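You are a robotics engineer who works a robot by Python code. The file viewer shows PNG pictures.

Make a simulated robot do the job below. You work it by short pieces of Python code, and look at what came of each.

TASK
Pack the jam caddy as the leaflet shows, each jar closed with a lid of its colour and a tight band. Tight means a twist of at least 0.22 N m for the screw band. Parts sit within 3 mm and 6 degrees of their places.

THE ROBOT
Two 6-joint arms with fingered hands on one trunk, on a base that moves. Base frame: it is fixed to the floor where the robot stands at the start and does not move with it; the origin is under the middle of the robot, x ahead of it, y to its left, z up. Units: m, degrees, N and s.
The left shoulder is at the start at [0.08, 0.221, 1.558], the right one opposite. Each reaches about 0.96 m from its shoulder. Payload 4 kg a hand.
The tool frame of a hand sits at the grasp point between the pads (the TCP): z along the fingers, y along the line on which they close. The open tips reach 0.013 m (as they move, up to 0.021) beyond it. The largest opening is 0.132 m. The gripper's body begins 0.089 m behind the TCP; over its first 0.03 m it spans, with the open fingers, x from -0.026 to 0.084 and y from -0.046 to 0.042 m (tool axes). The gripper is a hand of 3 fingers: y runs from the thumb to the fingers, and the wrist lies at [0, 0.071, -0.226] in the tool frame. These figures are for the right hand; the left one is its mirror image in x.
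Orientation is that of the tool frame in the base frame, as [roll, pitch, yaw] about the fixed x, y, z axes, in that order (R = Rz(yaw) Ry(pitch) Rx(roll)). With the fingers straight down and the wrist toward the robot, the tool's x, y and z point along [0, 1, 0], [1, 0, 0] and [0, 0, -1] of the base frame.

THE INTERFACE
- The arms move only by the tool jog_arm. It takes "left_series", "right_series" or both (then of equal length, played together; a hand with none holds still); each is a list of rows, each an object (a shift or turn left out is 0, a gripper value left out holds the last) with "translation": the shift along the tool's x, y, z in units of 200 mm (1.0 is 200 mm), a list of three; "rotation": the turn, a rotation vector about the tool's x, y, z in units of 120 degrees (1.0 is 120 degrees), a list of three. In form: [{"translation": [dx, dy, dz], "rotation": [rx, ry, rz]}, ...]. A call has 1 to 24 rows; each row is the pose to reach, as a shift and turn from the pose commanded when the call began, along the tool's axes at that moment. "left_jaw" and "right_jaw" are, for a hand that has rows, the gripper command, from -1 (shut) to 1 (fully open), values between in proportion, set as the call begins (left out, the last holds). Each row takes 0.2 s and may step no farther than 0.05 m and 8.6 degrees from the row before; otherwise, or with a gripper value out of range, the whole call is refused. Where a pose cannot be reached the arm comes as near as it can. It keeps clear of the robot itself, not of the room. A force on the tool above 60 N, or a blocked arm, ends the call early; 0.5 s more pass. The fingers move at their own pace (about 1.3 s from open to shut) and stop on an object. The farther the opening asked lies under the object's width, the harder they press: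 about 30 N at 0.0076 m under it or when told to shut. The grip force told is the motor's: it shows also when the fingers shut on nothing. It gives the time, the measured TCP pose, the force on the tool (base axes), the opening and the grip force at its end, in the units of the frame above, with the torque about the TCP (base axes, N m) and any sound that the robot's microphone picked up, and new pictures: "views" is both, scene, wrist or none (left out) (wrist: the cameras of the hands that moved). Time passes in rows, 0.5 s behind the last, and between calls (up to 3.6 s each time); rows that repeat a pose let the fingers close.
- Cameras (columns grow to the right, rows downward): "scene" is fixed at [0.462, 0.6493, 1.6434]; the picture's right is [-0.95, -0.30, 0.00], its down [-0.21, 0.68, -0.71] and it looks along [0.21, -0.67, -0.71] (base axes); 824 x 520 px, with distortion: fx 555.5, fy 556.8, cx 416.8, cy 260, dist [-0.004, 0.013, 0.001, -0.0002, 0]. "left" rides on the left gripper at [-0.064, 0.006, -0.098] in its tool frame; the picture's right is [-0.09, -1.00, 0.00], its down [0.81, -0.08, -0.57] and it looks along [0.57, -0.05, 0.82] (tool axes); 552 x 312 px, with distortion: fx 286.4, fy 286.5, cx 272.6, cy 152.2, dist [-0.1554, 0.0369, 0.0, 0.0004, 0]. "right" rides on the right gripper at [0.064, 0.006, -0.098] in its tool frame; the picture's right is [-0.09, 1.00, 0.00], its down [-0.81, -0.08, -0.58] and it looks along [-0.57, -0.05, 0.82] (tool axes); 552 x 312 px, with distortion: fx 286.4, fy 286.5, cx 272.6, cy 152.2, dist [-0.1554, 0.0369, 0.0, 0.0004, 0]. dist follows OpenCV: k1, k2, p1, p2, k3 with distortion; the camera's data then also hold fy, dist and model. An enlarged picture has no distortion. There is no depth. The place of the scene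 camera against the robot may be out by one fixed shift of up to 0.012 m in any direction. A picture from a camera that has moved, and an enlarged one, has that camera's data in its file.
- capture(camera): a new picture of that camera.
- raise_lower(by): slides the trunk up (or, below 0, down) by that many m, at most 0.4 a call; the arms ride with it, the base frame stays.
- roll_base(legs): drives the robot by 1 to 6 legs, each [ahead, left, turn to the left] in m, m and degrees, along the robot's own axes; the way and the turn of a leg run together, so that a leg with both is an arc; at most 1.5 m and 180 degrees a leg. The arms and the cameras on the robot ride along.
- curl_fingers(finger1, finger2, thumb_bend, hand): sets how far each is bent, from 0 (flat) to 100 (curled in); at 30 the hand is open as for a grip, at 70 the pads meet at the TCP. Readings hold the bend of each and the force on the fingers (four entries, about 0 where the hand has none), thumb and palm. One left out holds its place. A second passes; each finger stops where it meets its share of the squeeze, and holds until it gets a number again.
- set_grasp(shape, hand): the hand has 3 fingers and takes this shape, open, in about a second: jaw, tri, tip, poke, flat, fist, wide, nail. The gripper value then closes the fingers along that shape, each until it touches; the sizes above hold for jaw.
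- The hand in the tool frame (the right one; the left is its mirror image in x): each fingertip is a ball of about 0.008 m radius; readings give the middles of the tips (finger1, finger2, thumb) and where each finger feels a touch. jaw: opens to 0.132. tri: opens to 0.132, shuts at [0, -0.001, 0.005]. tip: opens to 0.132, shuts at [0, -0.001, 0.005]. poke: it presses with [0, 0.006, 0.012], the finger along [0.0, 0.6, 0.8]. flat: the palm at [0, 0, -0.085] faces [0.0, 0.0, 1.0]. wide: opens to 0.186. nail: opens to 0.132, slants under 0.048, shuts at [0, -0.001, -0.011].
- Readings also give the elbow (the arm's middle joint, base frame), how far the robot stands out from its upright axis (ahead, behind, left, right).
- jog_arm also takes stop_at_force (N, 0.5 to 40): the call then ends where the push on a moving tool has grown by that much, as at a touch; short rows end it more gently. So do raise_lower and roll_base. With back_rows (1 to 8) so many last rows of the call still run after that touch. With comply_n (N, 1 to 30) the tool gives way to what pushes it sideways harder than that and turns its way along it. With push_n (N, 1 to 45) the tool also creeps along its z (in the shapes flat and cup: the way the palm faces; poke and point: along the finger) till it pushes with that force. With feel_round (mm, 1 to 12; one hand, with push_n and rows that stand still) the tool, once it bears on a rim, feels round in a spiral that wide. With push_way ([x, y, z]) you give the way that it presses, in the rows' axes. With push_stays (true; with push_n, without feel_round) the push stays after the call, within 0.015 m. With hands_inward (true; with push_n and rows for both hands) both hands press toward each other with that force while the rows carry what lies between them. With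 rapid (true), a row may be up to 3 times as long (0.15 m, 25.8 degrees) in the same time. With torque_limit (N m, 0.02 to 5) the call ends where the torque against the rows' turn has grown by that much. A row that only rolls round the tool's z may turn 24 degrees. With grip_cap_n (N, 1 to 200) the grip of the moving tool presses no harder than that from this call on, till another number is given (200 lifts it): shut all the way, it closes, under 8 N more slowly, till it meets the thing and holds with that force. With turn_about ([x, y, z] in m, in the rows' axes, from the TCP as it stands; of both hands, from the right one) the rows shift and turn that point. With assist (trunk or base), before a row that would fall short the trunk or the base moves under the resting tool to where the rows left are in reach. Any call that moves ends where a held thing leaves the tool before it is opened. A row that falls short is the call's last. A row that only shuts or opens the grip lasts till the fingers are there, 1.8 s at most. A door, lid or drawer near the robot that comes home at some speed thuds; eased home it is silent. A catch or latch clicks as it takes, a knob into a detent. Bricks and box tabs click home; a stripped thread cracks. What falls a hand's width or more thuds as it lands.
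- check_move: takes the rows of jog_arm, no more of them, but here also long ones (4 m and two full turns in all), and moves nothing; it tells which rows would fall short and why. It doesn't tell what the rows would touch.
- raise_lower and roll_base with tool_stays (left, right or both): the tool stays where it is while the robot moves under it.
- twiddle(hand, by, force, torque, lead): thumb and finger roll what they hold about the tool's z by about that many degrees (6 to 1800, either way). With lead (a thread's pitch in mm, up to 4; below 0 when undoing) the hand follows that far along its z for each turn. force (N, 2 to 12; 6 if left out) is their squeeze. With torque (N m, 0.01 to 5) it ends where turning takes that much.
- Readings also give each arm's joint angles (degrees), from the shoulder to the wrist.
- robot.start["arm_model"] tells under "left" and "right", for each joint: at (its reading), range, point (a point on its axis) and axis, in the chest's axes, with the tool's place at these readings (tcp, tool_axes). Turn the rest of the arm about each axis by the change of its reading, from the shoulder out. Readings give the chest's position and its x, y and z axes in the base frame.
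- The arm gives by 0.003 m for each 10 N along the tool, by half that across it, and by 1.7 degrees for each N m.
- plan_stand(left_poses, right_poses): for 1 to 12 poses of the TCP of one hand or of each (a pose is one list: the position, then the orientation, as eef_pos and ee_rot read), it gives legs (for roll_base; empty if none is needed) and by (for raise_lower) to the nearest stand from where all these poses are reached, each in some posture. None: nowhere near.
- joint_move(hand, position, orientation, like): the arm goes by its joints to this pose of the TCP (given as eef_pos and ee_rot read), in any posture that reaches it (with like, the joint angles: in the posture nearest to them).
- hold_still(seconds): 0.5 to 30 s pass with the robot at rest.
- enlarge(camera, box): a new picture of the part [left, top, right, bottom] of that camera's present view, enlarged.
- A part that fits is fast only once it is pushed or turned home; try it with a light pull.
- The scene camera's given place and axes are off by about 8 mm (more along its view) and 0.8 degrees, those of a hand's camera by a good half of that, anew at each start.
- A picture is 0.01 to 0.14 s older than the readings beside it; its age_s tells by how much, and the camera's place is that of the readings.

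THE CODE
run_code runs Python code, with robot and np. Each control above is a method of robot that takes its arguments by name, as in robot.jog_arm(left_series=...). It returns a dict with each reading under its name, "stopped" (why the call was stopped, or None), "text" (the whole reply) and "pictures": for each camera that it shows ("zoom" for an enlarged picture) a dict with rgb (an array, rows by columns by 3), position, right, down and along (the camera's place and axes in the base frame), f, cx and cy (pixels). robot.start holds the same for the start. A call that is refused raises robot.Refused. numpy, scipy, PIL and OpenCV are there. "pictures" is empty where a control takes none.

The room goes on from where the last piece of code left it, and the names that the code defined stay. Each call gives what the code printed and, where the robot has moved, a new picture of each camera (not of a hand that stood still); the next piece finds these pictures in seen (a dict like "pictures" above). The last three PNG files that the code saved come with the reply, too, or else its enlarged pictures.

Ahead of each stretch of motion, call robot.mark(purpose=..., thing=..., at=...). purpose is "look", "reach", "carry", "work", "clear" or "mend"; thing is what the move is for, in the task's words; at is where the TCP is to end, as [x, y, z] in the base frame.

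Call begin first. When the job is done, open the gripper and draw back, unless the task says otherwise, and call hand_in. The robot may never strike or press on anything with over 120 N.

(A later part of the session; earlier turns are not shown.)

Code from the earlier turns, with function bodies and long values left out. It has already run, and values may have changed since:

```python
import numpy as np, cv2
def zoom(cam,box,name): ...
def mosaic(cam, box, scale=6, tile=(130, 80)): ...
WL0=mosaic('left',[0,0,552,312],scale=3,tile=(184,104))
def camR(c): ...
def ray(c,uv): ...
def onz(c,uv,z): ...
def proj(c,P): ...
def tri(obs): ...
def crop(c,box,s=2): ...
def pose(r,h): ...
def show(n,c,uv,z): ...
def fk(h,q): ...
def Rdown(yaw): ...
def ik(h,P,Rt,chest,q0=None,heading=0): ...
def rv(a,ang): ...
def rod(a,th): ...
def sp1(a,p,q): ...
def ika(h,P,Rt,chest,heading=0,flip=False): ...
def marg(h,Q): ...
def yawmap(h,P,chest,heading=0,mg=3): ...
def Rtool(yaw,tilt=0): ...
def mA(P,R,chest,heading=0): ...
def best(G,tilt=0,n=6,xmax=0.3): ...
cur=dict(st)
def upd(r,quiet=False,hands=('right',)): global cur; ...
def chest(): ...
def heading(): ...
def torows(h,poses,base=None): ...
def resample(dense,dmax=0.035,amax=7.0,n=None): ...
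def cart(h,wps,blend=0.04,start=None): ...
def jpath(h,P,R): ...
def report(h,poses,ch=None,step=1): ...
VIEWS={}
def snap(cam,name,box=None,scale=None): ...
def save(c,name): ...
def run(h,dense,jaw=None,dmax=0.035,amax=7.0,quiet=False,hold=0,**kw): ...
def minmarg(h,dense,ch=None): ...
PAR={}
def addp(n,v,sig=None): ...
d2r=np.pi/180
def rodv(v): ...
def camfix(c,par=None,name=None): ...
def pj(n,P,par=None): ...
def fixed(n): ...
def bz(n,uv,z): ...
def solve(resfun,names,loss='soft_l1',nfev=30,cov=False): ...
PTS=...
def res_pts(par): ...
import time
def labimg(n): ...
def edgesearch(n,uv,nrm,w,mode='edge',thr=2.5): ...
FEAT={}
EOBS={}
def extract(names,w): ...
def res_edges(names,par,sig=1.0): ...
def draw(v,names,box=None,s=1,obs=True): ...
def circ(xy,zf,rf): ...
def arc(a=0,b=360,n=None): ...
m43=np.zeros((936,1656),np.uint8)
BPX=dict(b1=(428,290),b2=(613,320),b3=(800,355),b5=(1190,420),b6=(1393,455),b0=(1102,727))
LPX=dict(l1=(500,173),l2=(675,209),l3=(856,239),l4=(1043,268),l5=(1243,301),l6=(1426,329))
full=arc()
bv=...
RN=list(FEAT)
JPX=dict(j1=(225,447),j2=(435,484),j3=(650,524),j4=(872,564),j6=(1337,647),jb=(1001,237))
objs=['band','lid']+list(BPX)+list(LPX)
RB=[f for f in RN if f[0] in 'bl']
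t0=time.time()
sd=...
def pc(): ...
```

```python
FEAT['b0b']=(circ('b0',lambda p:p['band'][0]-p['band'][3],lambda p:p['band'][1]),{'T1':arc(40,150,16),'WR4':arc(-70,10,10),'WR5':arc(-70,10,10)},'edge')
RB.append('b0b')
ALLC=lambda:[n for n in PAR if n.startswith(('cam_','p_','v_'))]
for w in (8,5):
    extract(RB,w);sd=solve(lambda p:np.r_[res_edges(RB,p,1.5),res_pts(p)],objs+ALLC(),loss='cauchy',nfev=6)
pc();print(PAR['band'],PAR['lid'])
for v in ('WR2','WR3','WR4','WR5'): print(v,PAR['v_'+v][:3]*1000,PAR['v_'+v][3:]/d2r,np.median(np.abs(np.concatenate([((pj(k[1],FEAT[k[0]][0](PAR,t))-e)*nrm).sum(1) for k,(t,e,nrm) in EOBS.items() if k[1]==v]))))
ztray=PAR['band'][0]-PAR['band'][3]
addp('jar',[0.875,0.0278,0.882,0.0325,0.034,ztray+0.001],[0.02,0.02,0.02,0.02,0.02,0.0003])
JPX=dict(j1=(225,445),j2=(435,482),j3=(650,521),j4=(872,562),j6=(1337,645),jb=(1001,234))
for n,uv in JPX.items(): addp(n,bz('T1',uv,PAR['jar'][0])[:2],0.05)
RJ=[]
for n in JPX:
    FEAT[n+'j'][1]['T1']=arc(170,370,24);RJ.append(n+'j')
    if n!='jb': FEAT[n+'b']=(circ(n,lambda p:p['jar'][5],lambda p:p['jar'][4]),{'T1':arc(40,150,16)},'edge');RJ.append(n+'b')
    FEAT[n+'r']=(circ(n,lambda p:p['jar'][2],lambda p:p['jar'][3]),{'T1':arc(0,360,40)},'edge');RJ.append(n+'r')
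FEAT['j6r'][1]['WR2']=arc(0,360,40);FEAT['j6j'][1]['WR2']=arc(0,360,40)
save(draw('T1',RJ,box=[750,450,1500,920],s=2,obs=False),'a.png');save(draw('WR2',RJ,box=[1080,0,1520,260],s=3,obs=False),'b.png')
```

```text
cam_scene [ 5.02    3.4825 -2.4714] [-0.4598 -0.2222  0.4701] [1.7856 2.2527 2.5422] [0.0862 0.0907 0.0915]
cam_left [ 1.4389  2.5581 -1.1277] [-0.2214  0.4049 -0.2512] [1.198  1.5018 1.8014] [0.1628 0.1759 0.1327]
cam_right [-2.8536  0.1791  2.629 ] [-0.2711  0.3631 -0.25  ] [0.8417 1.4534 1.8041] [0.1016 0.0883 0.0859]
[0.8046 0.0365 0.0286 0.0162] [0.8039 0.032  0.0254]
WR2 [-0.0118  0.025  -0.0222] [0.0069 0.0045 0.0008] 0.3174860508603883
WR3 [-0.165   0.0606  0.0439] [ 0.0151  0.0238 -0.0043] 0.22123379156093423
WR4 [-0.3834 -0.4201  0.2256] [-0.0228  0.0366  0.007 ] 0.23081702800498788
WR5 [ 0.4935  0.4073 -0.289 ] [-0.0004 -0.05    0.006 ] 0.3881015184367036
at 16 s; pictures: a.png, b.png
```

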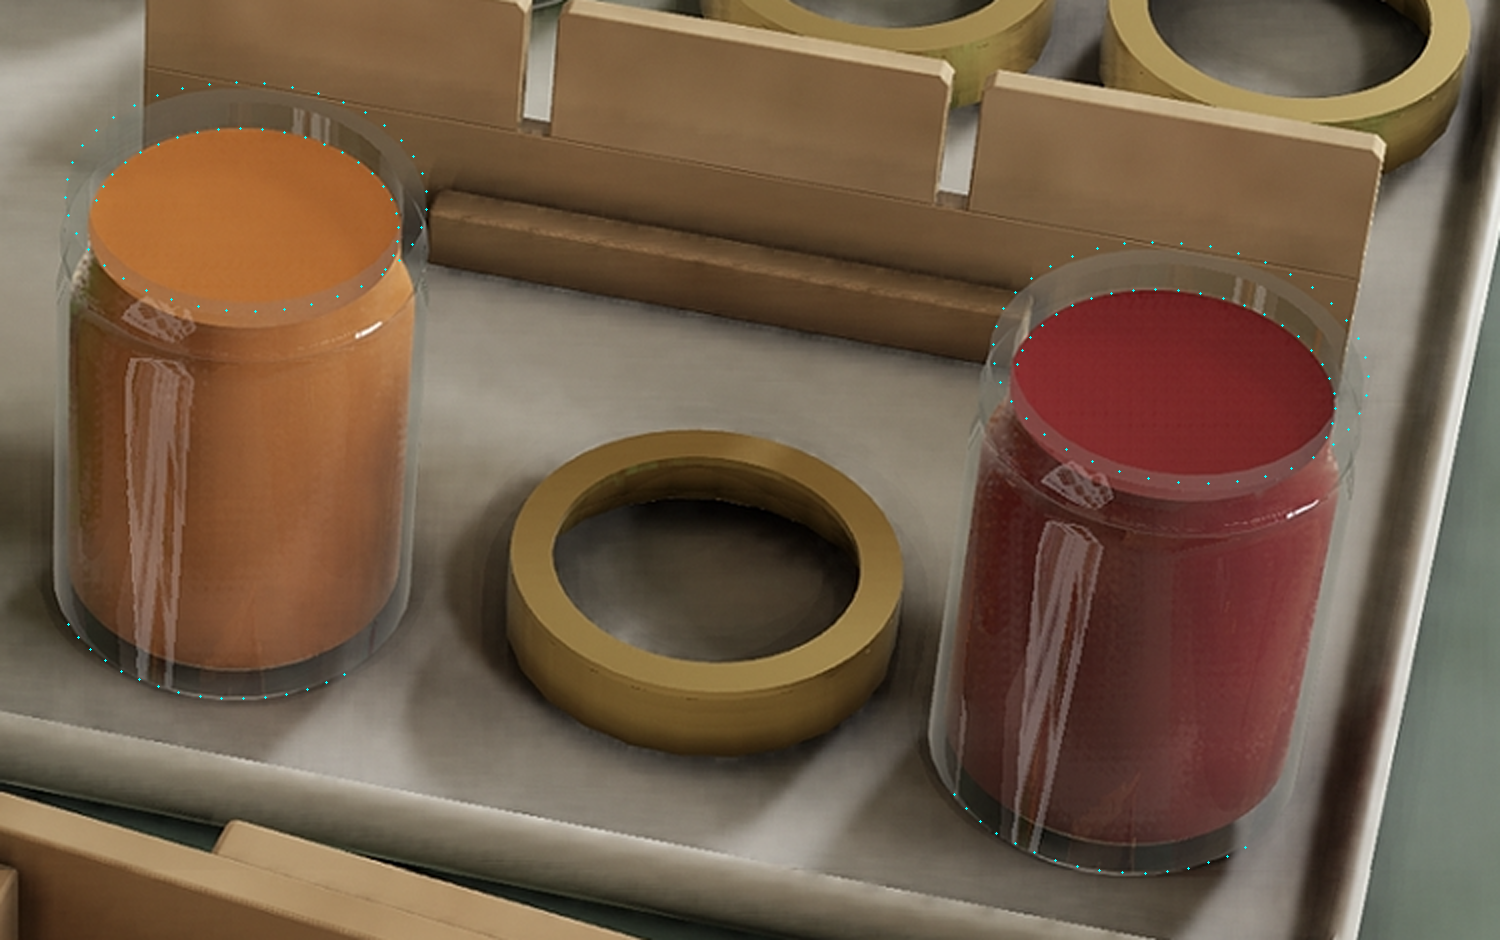

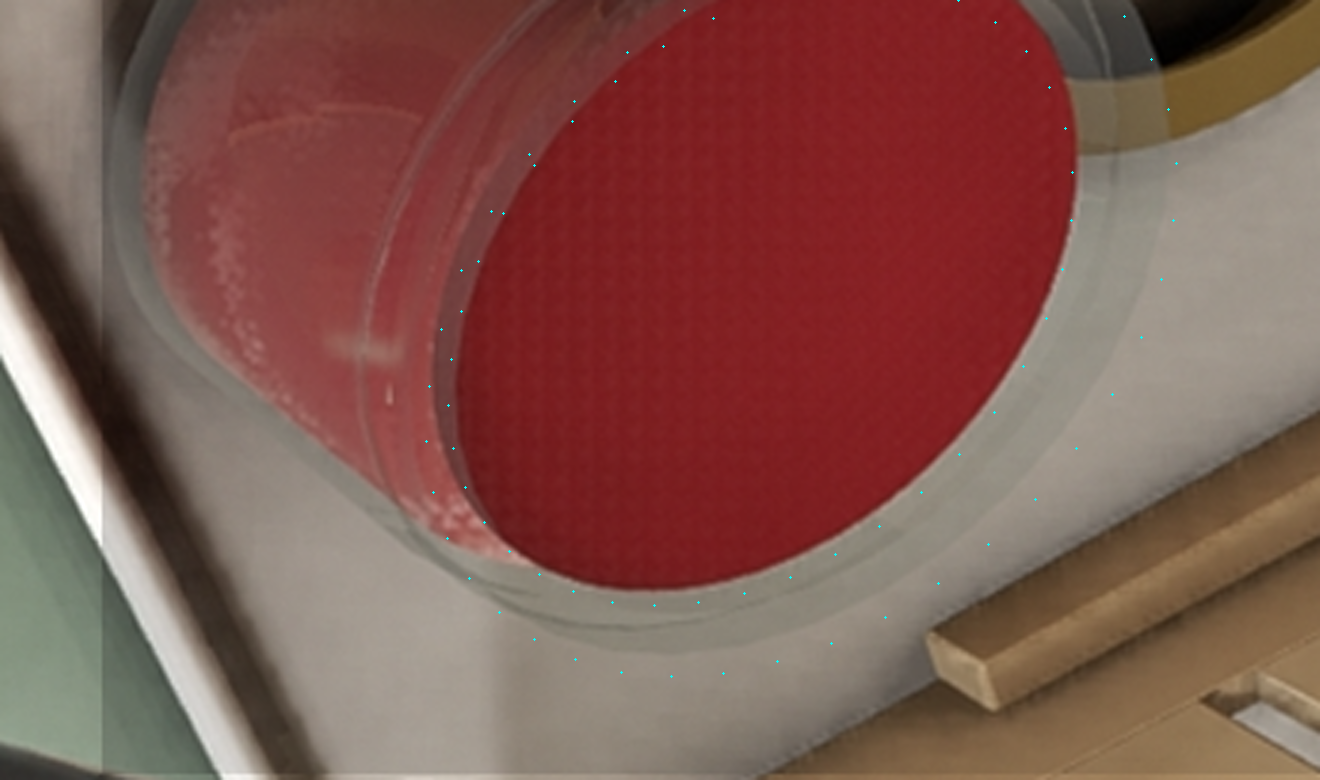

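```python
addp('jar',[0.8735,0.0278,0.879,0.0322,0.034,ztray+0.001],[0.02,0.02,0.02,0.02,0.02,0.0003])
for n,uv in JPX.items(): addp(n,bz('T1',uv,PAR['jar'][0])[:2],0.05)
FEAT['j6j'][1]['WR2']=arc(-160,10,30)
for w in (5,3):
    extract(RJ,w);sd=solve(lambda p:res_edges(RJ,p,1.0),['jar']+list(JPX),loss='cauchy',nfev=10)
print(PAR['jar'],sd['jar']*1000)
for n in JPX: print(n,PAR[n])
def onplane(n,uv,P0,nrm):
    o,d=ray(fixed(n),uv);return o+d*((np.array(P0)-o)@nrm)/(d@nrm)
for n in ('Lend','Ln1','Ln2','Ln3','Ln4'): print(n,PAR['p_'+n])
f2=lambda u,v:(750+u/2,450+v/2)
for uv in [(552,137),(522,132),(937,205),(968,210),(1358,278),(148,68),(1000,84),(1368,146),(1381,160)]: print(uv,onplane('T1',f2(*uv),[0,-0.3745,0],np.array([0,1,0])))
zL=PAR['p_Ln1'][2]
for uv in [(775,168),(823,163),(833,640),(866,638),(841,701),(872,698),(867,926),(891,925),(759,42),(812,37)]: print(uv,bz('WR5',uv,zL))
save(draw('T1',RJ,box=[750,450,1500,920],s=2,obs=False),'a.png')
C1=snap('scene','C1',[355,235,520,400])
save(crop(C1,[560,140,720,300],6),'b.png');save(crop(WL0,[580,460,720,580],7),'c.png')
```

```text
[0.8754 0.0282 0.8813 0.0325 0.0335 0.7898] [0.2252 0.0582 0.223  0.0423 0.2165 0.2448]
j1 [ 0.9316 -0.2593]
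j2 [ 0.8476 -0.26  ]
j3 [ 0.7636 -0.2608]
j4 [ 0.6795 -0.2616]
j6 [ 0.5114 -0.2632]
jb [ 0.6835 -0.4786]
Lend [ 0.4886 -0.3769  0.8501]
Ln1 [ 0.5707 -0.3764  0.8503]
Ln2 [ 0.5608 -0.3761  0.8499]
Ln3 [ 0.6526 -0.3758  0.85  ]
Ln4 [ 0.6435 -0.3753  0.8501]
(552, 137) [ 0.6453 -0.3745  0.8172]
(522, 132) [ 0.6513 -0.3745  0.8171]
(937, 205) [ 0.5685 -0.3745  0.8178]
(968, 210) [ 0.5625 -0.3745  0.818 ]
(1358, 278) [ 0.4869 -0.3745  0.8187]
(148, 68) [ 0.7279 -0.3745  0.8161]
(1000, 84) [ 0.5596 -0.3745  0.8494]
(1368, 146) [ 0.4896 -0.3745  0.8503]
(1381, 160) [ 0.4868 -0.3745  0.8476]
(775, 168) [ 0.643  -0.3729  0.8503]
(823, 163) [ 0.6431 -0.3777  0.8503]
(833, 640) [ 0.5745 -0.3736  0.8503]
(866, 638) [ 0.5745 -0.3784  0.8503]
(841, 701) [ 0.5607 -0.3738  0.8503]
(872, 698) [ 0.5609 -0.3786  0.8503]
(867, 926) [ 0.4896 -0.3742  0.8503]
(891, 925) [ 0.4896 -0.3791  0.8503]
(759, 42) [ 0.6545 -0.3727  0.8503]
(812, 37) [ 0.6545 -0.3776  0.8503]
at 16 s; pictures: a.png, b.png, c.png
```

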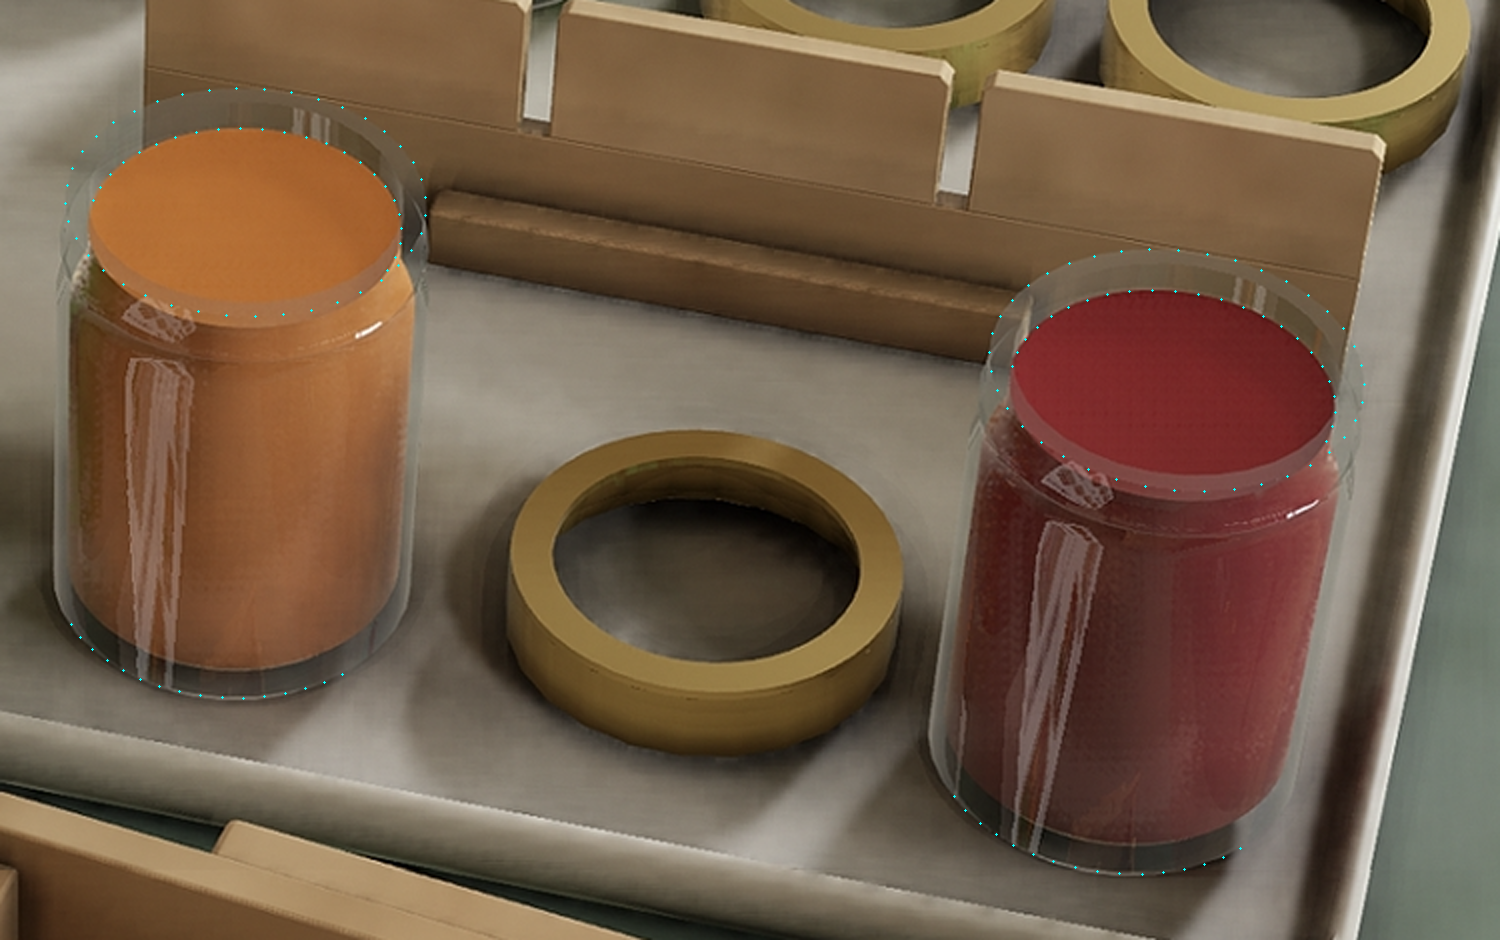

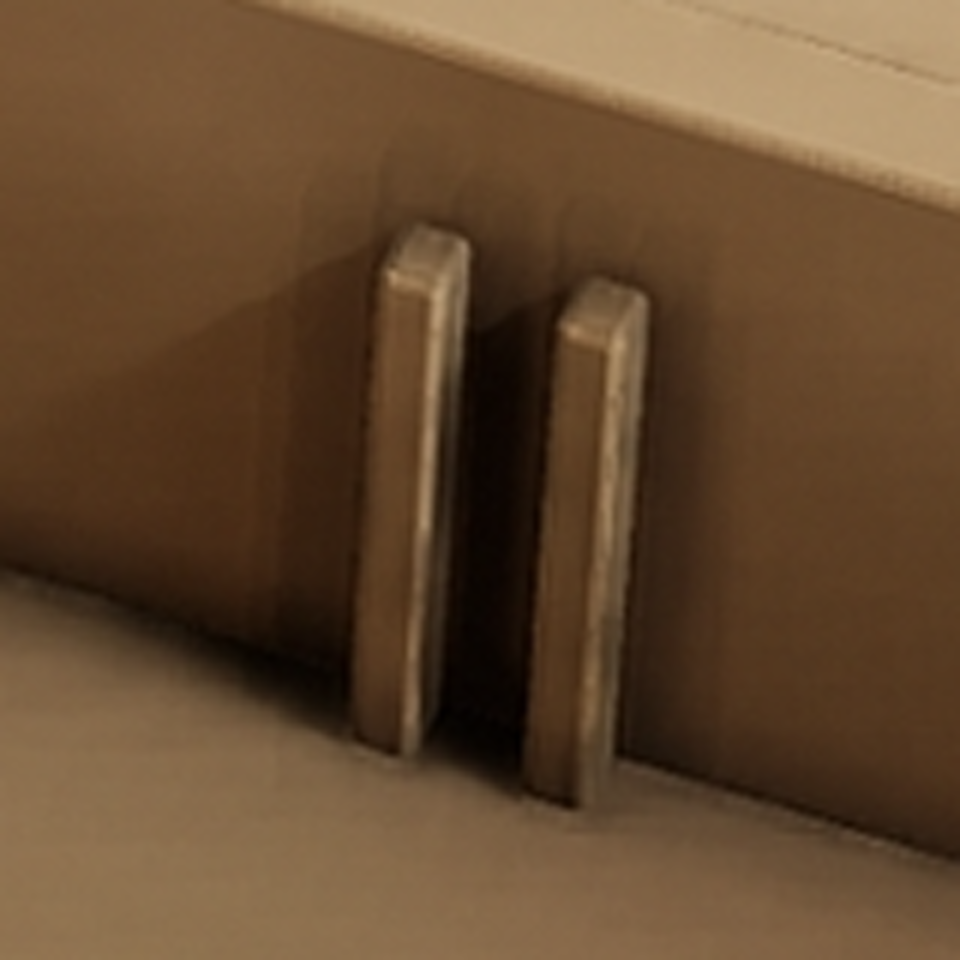

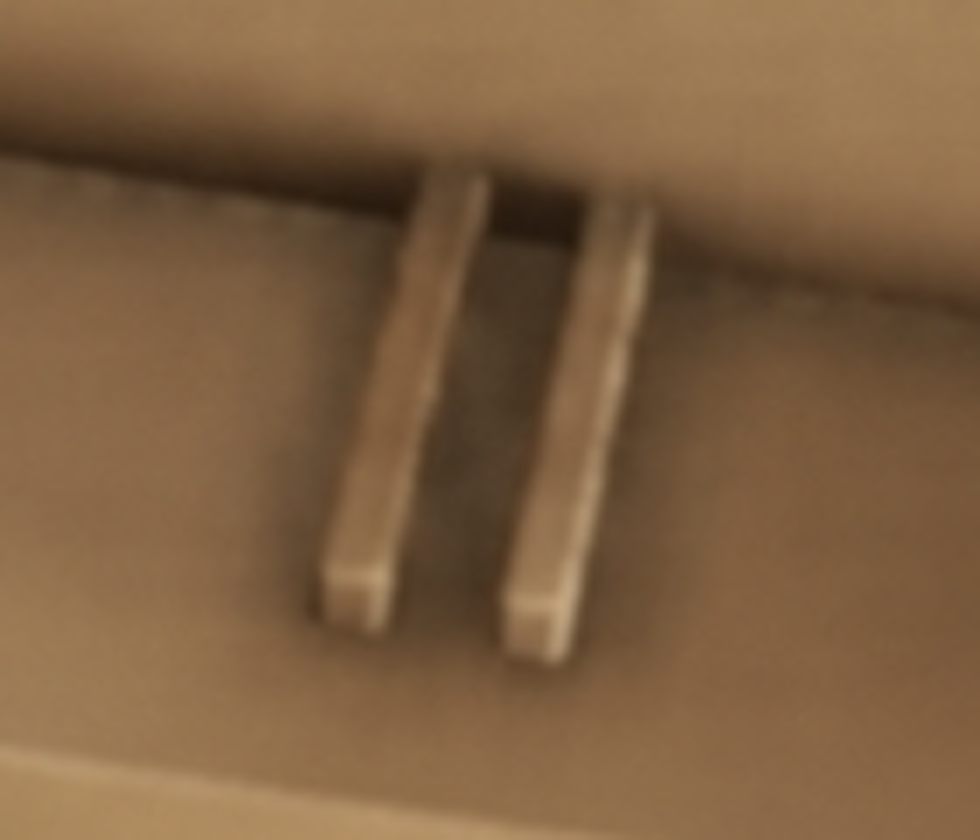

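```python
cad=np.mean([PAR['p_'+n] for n in ('A_fo','A_no','B_fo','B_no')],0);print(cad)
v=PAR['p_A_fo']+PAR['p_A_no']-PAR['p_B_fo']-PAR['p_B_no'];yawL=np.degrees(np.arctan2(v[1],v[0]));print(yawL)
def hold_rows(n): return [dict(translation=[0,0,0],rotation=[0,0,0])]*n
robot.mark(purpose='reach',thing='long divider (grip)',at=list(cur['right_eef_pos']))
r=upd(robot.jog_arm(right_series=hold_rows(1),right_jaw=-1));print(r['right_fingertips'],r['right_finger forces'])
P0,R0=pose(cur,'right')
d=cart('right',[((P0[0],P0[1],0.957),Rdown(0)),((0.62,-0.2,0.957),Rdown(12)),((0.62,-0.07,0.935),Rdown(42)),((cad[0],cad[1],0.905),Rdown(yawL))],blend=0.025)
report('right',resample(d))
WR6=snap('right','WR6');save(WR6,'a.png')
```

```text
[ 0.6171 -0.0022  0.8419]
83.59631772735425
t 18.1 stop None
  right [0.6054, -0.3765, 0.8395] [179.8, 0.4, 0.2] F [0.4, -0.9, 0.5] T [-0.04, 0.03, -0.03] w 0.002 g 29.8 q [56.1, -10.4, 0.0, 110.4, 39.8, -94.5, 100.6]
[[0.0118, 0.0082, 0.0051], [-0.0123, 0.0079, 0.0045], [-0.0007, -0.0071, 0.0028]] [14.2, 14.2, 0.0, 0.0, 27.6, 0.1]
[ 0.605 -0.376  0.86 ] [180.   0.   0.] [ 56. -10. 113.  40. -97. 103.] 17.8 [ 0.27 -0.48  1.04]
[ 0.605 -0.376  0.894] [180.   0.   0.] [  56.   -9.  118.   41. -102.  107.] 13.5 [ 0.27 -0.48  1.04]
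[ 0.605 -0.376  0.928] [180.   0.   0.] [  56.   -7.  122.   42. -106.  111.] 9.1 [ 0.28 -0.48  1.04]
[ 0.607 -0.362  0.956] [180.   0.   1.] [  54.   -5.  125.   42. -108.  115.] 6.6 [ 0.3  -0.48  1.04]
[ 0.609 -0.328  0.957] [180.   0.   3.] [  48.   -3.  123.   41. -107.  118.] 8.3 [ 0.31 -0.47  1.04]
[ 0.612 -0.294  0.957] [180.   0.   6.] [  43.   -1.  121.   40. -105.  119.] 10.2 [ 0.32 -0.47  1.04]
[ 0.615 -0.26   0.957] [180.   0.   8.] [  38.    2.  118.   39. -103.  121.] 11.8 [ 0.34 -0.46  1.05]
[ 0.618 -0.226  0.957] [180.   0.  10.] [  33.    4.  115.   39. -102.  122.] 13.4 [ 0.35 -0.44  1.05]
[ 0.62  -0.193  0.955] [180.   0.  14.] [  30.    8.  110.   38. -101.  122.] 14.4 [ 0.37 -0.43  1.05]
[ 0.62  -0.163  0.951] [180.   0.  20.] [  27.   11.  105.   39. -101.  118.] 13.7 [ 0.38 -0.41  1.06]
[ 0.62  -0.134  0.946] [180.   0.  27.] [  24.   14.  100.   40. -102.  114.] 13.1 [ 0.39 -0.4   1.07]
[ 0.62  -0.104  0.941] [180.   0.  34.] [  21.   18.   94.   41. -103.  109.] 12.4 [ 0.41 -0.38  1.07]
[ 0.62  -0.075  0.935] [180.   0.  41.] [  19.   22.   87.   41. -103.  104.] 12.0 [ 0.42 -0.36  1.09]
[ 0.62  -0.061  0.93 ] [180.   0.  48.] [  18.   25.   82.   42. -105.   98.] 10.1 [ 0.43 -0.34  1.09]
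[ 0.619 -0.049  0.926] [180.   0.  55.] [  17.   27.   77.   42. -107.   92.] 8.0 [ 0.44 -0.33  1.1 ]
[ 0.619 -0.038  0.921] [180.   0.  61.] [  16.   30.   72.   41. -109.   86.] 6.1 [ 0.44 -0.32  1.11]
[ 0.618 -0.027  0.916] [-180.    0.   68.] [  14.   32.   67.   40. -111.   80.] 4.4 [ 0.45 -0.31  1.12]
[ 0.618 -0.016  0.911] [180.   0.  75.] [  13.   35.   61.   38. -112.   73.] 3.1 [ 0.46 -0.29  1.14]
[ 0.617 -0.007  0.907] [180.   0.  81.] [  12.   38.   55.   36. -113.   67.] 2.4 [ 0.46 -0.28  1.15]
[ 0.617 -0.002  0.905] [180.   0.  84.] [  12.   40.   52.   35. -113.   64.] 2.2 [ 0.47 -0.27  1.16]
at 18 s; pictures: scene, right, a.png
```

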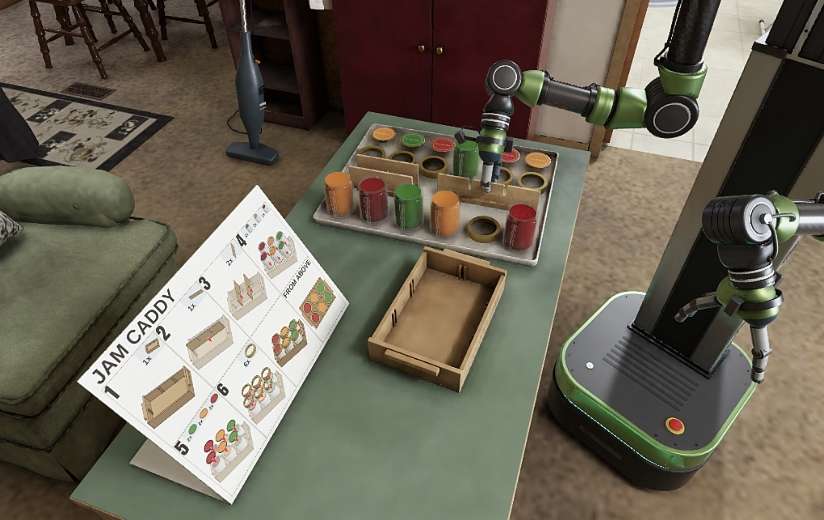

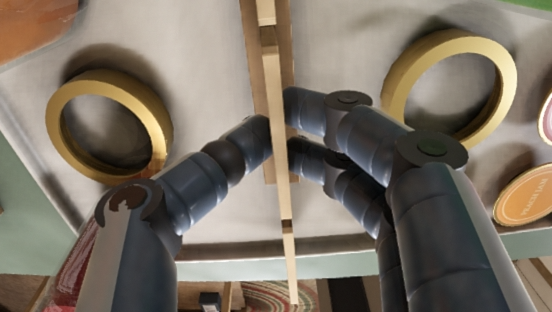

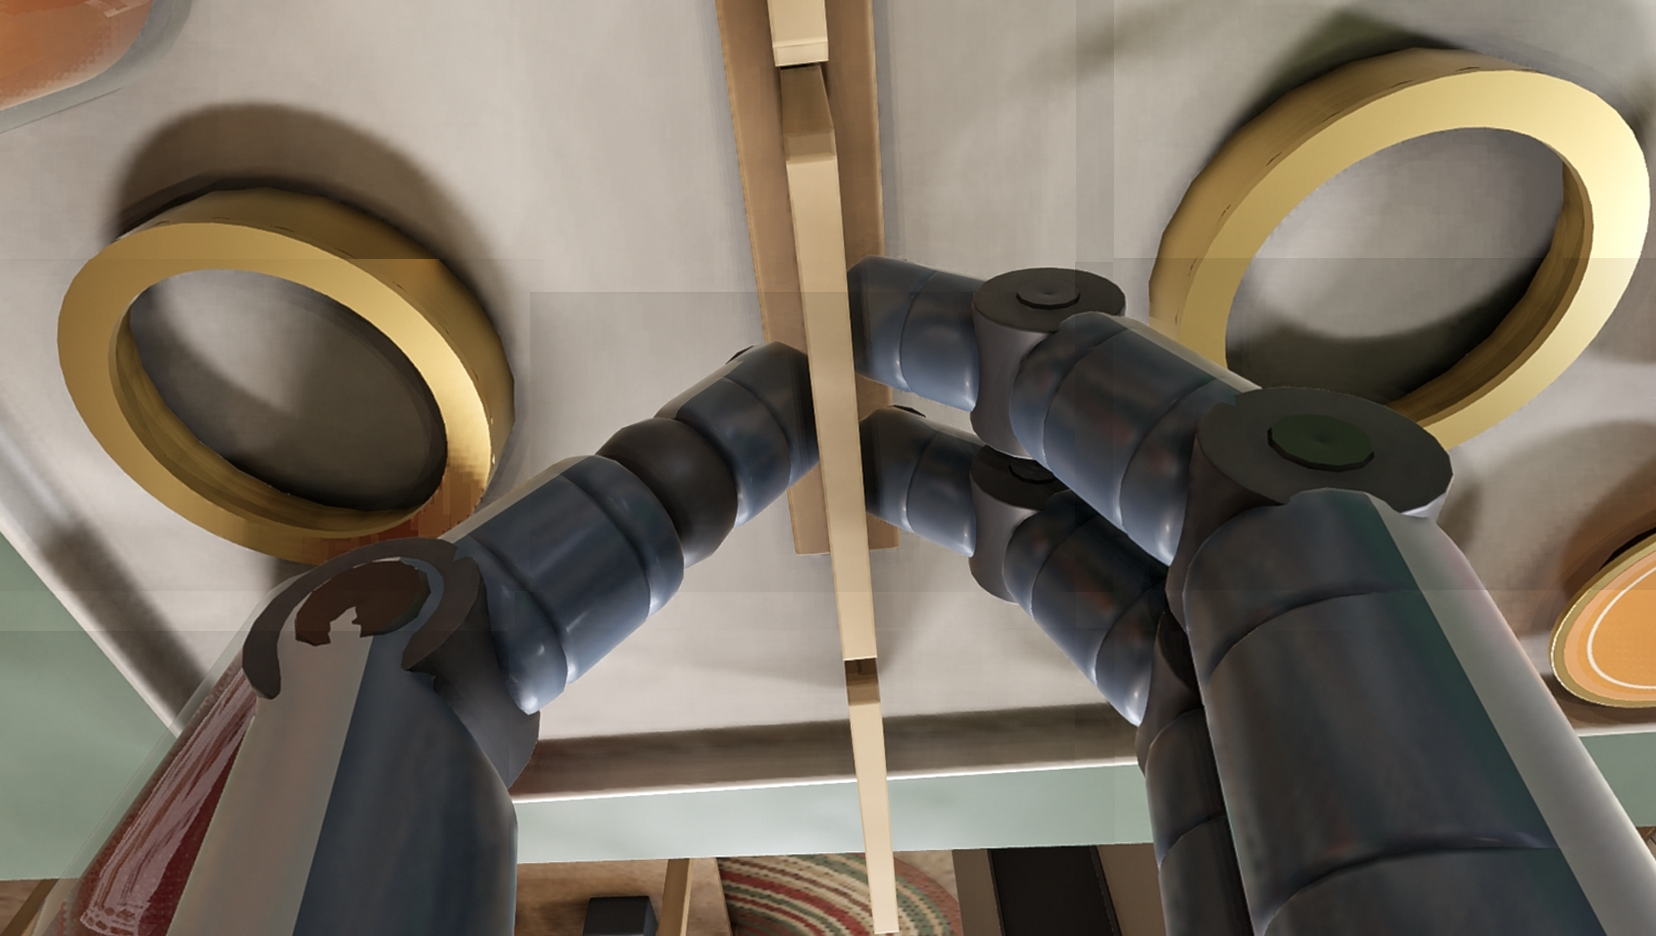

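```python
robot.mark(purpose='carry',thing='long divider',at=[float(cad[0]),float(cad[1]),0.905])
r=run('right',d);print(r['right_fingertips'],r['chest position'])
def rsnap(name):
    c=snap('right',name);addp('v_'+name,np.zeros(6),[0.0004]*3+[0.06*d2r]*3);return c
WR7=rsnap('WR7');C2=snap('scene','C2',[355,205,520,400])
save(WR7,'a.png');save(C2,'b.png')
```

```text
t 22.6 stop None
  right [0.6179, -0.0, 0.9088] [179.9, -0.1, 83.5] F [0.3, -0.4, -0.2] T [-0.04, -0.02, 0.04] w 0.002 g 29.9 q [11.6, 38.8, 0.0, 54.9, 35.8, -113.6, 65.1]
[[0.0118, 0.0082, 0.0051], [-0.0123, 0.0079, 0.0045], [-0.0007, -0.0071, 0.0028]] [0.0634, -0.4376, 1.42]
at 23 s; pictures: scene, right, a.png, b.png
```

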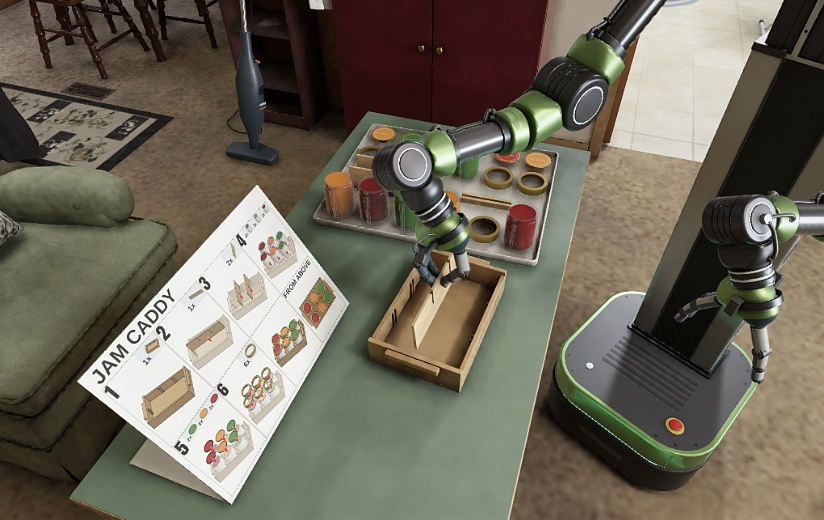

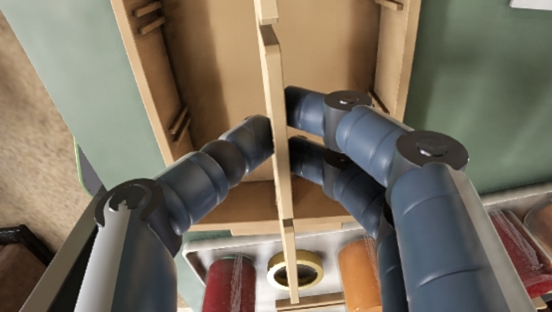

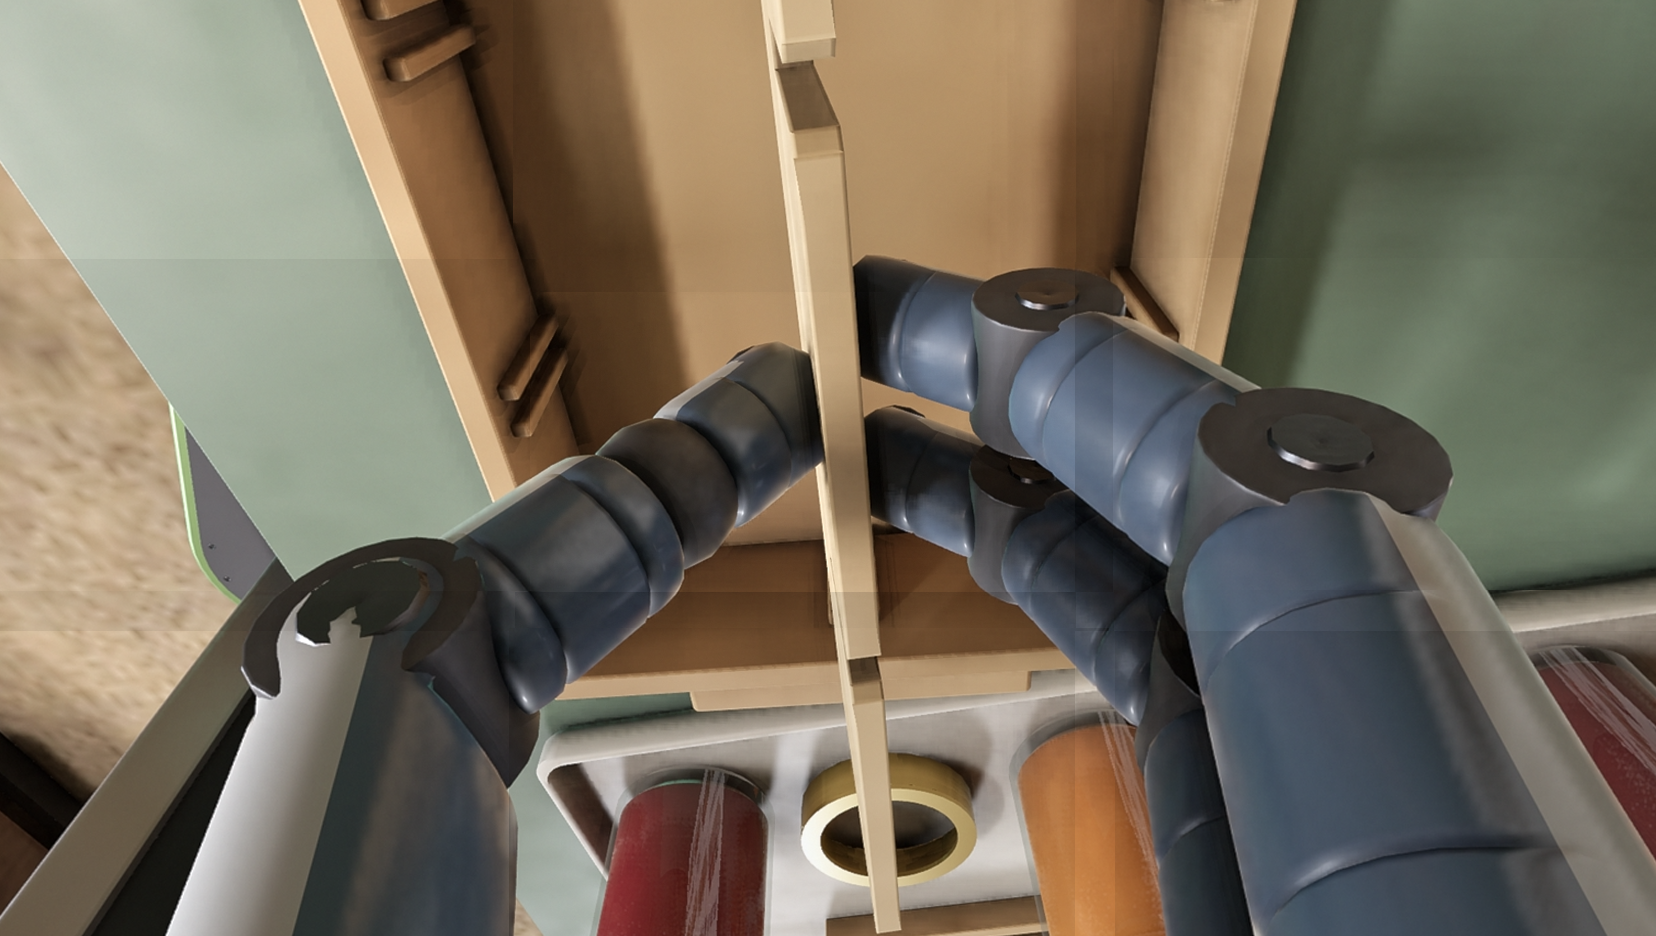

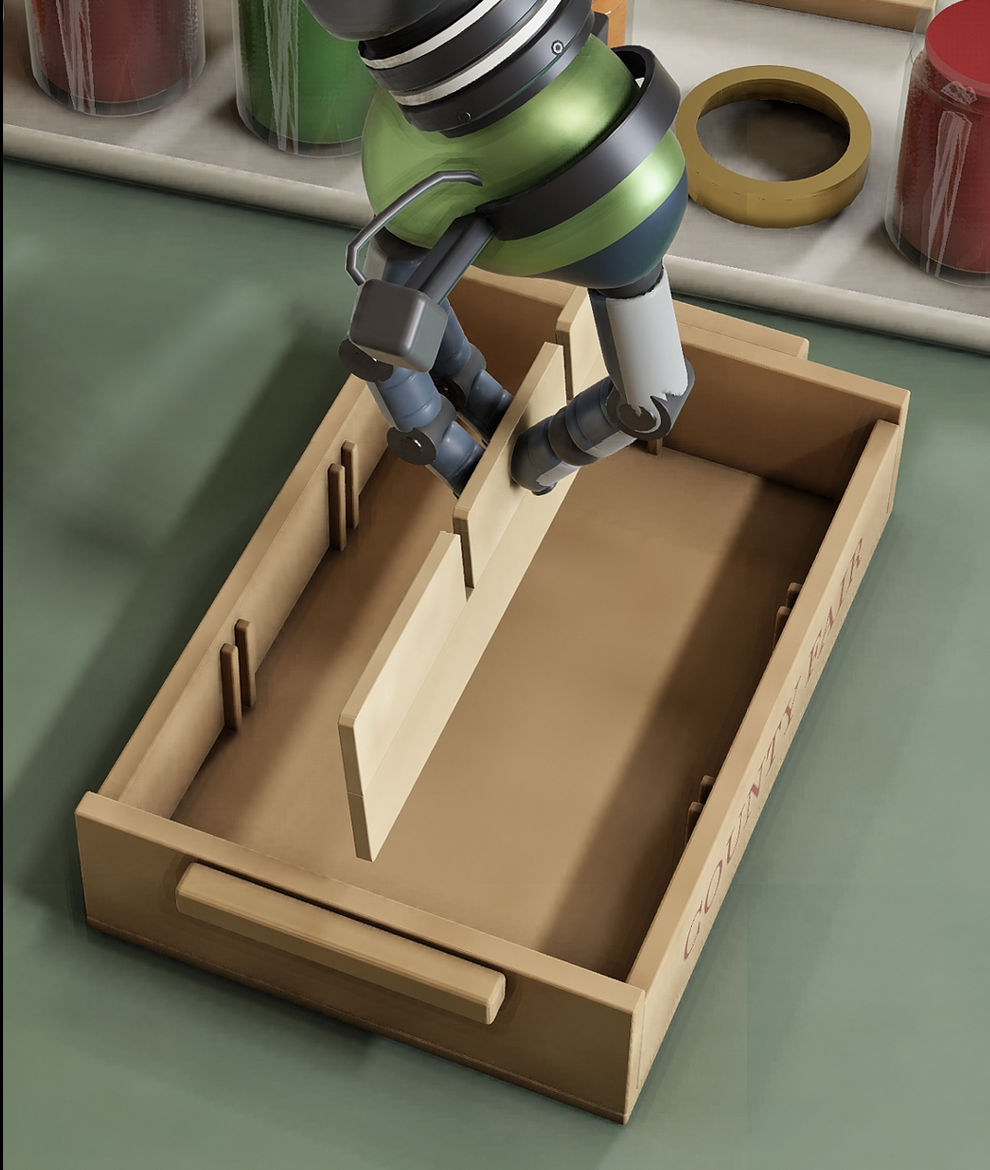

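```python
mshut=np.zeros((936,1656),np.uint8)
cv2.fillPoly(mshut,[np.array([(755,0),(845,0),(860,245),(1130,265),(1140,315),(1260,380),(1460,440),(1656,800),(1656,936),(1130,936),(1130,735),(880,540),(910,936),(860,936),(815,480),(690,600),(550,720),(530,936),(150,936),(235,650),(420,530),(640,410),(790,330)])],1)
VIEWS['WR7']['mask']=mshut
mL=np.zeros((936,1656),np.uint8)
cv2.fillPoly(mL,[np.array([(0,190),(260,195),(305,270),(345,400),(305,580),(275,720),(330,936),(0,936)]),np.array([(1240,380),(1410,380),(1656,760),(1656,936),(1200,936)])],1)
VIEWS['WL0']['mask']=mL;VIEWS['WL1']['mask']=mL
addp('cad',[cad[0],cad[1],(yawL-90)*d2r],0.05)
addp('cdim',[0.0875,0.130,0.008,0.008,0.842,0.835,0.790,0.784],0.01) # Wo Lo ts te zE zS zF zT
addp('rail',[0.0412,0.0053,0.002,0.8285],[0.003,0.003,0.0005,0.01]) # pitch/2, cc/2, centre depth, ztop
def c2w(u,v,z,par=None,key='cad'):
    par=PAR if par is None else par
    c=par[key];u,v,z=np.broadcast_arrays(u,v,z);cs,sn=np.cos(c[2]),np.sin(c[2])
    return np.stack([c[0]+cs*u-sn*v,c[1]+sn*u+cs*v,z],-1).astype(float)
def sidel(sg,inner,zi): return lambda p,t:c2w(sg*(p['cdim'][0]-inner*p['cdim'][2]),t,p['cdim'][zi],p)
def endl(sg,inner,zi): return lambda p,t:c2w(t,sg*(p['cdim'][1]-inner*p['cdim'][3]),p['cdim'][zi],p)
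ls=lambda a,b,n=14:np.linspace(a,b,n)
FEAT['sFo']=(sidel(1,0,5),{'C1':ls(-.11,.11),'WL0':ls(-.07,.11),'WL1':ls(-.11,.11),'WR7':ls(-.04,.04)},'edge')
FEAT['sFi']=(sidel(1,1,5),{'C1':ls(-.11,.11),'WL0':ls(-.07,.11),'WL1':ls(-.11,.11),'WR7':ls(-.04,.04)},'edge')
FEAT['sNo']=(sidel(-1,0,5),{'WL0':ls(-.07,.11),'WR3':ls(-.115,-.03),'WR7':ls(-.07,.04)},'edge')
FEAT['sNi']=(sidel(-1,1,5),{'C1':ls(-.11,.11),'WL0':ls(-.07,.11),'WL1':ls(-.11,.11),'WR3':ls(-.115,-.03),'WR7':ls(-.07,.04)},'edge')
FEAT['eAo']=(endl(1,0,4),{'C1':ls(-.08,.08),'WL0':ls(-.08,.08),'WL1':ls(-.08,.08)},'edge')
FEAT['eAi']=(endl(1,1,4),{'C1':ls(-.08,.08),'WL0':ls(-.08,.08),'WL1':ls(-.08,.08)},'edge')
FEAT['eBo']=(endl(-1,0,4),{'C1':np.r_[ls(-.083,-.058,6),ls(.056,.083,6)],'WR3':ls(-.08,.03),'WR7':ls(-.08,-.055,6),'WL1':ls(.055,.083,6)},'edge')
FEAT['eBi']=(endl(-1,1,4),{'C1':ls(-.08,.08),'WL1':ls(-.04,.08),'WR3':ls(-.08,.03),'WR7':ls(-.08,.05)},'edge')
RC=['sFo','sFi','sNo','sNi','eAo','eAi','eBo','eBi']
FEAT['b0o'][1]['WR7']=full;FEAT['b0i'][1]['WR7']=full
save(draw('WR7',RC+['b0o','b0i'],obs=False),'a.png');save(draw('C1',RC,s=1.5,obs=False),'b.png')
save(np.hstack([crop(C2,[325,690,405,880],5),crop(C2,[430,480,510,670],5),crop(C2,[530,270,610,460],5)]),'c.png')
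```

```text
at 23 s; pictures: a.png, b.png, c.png
```

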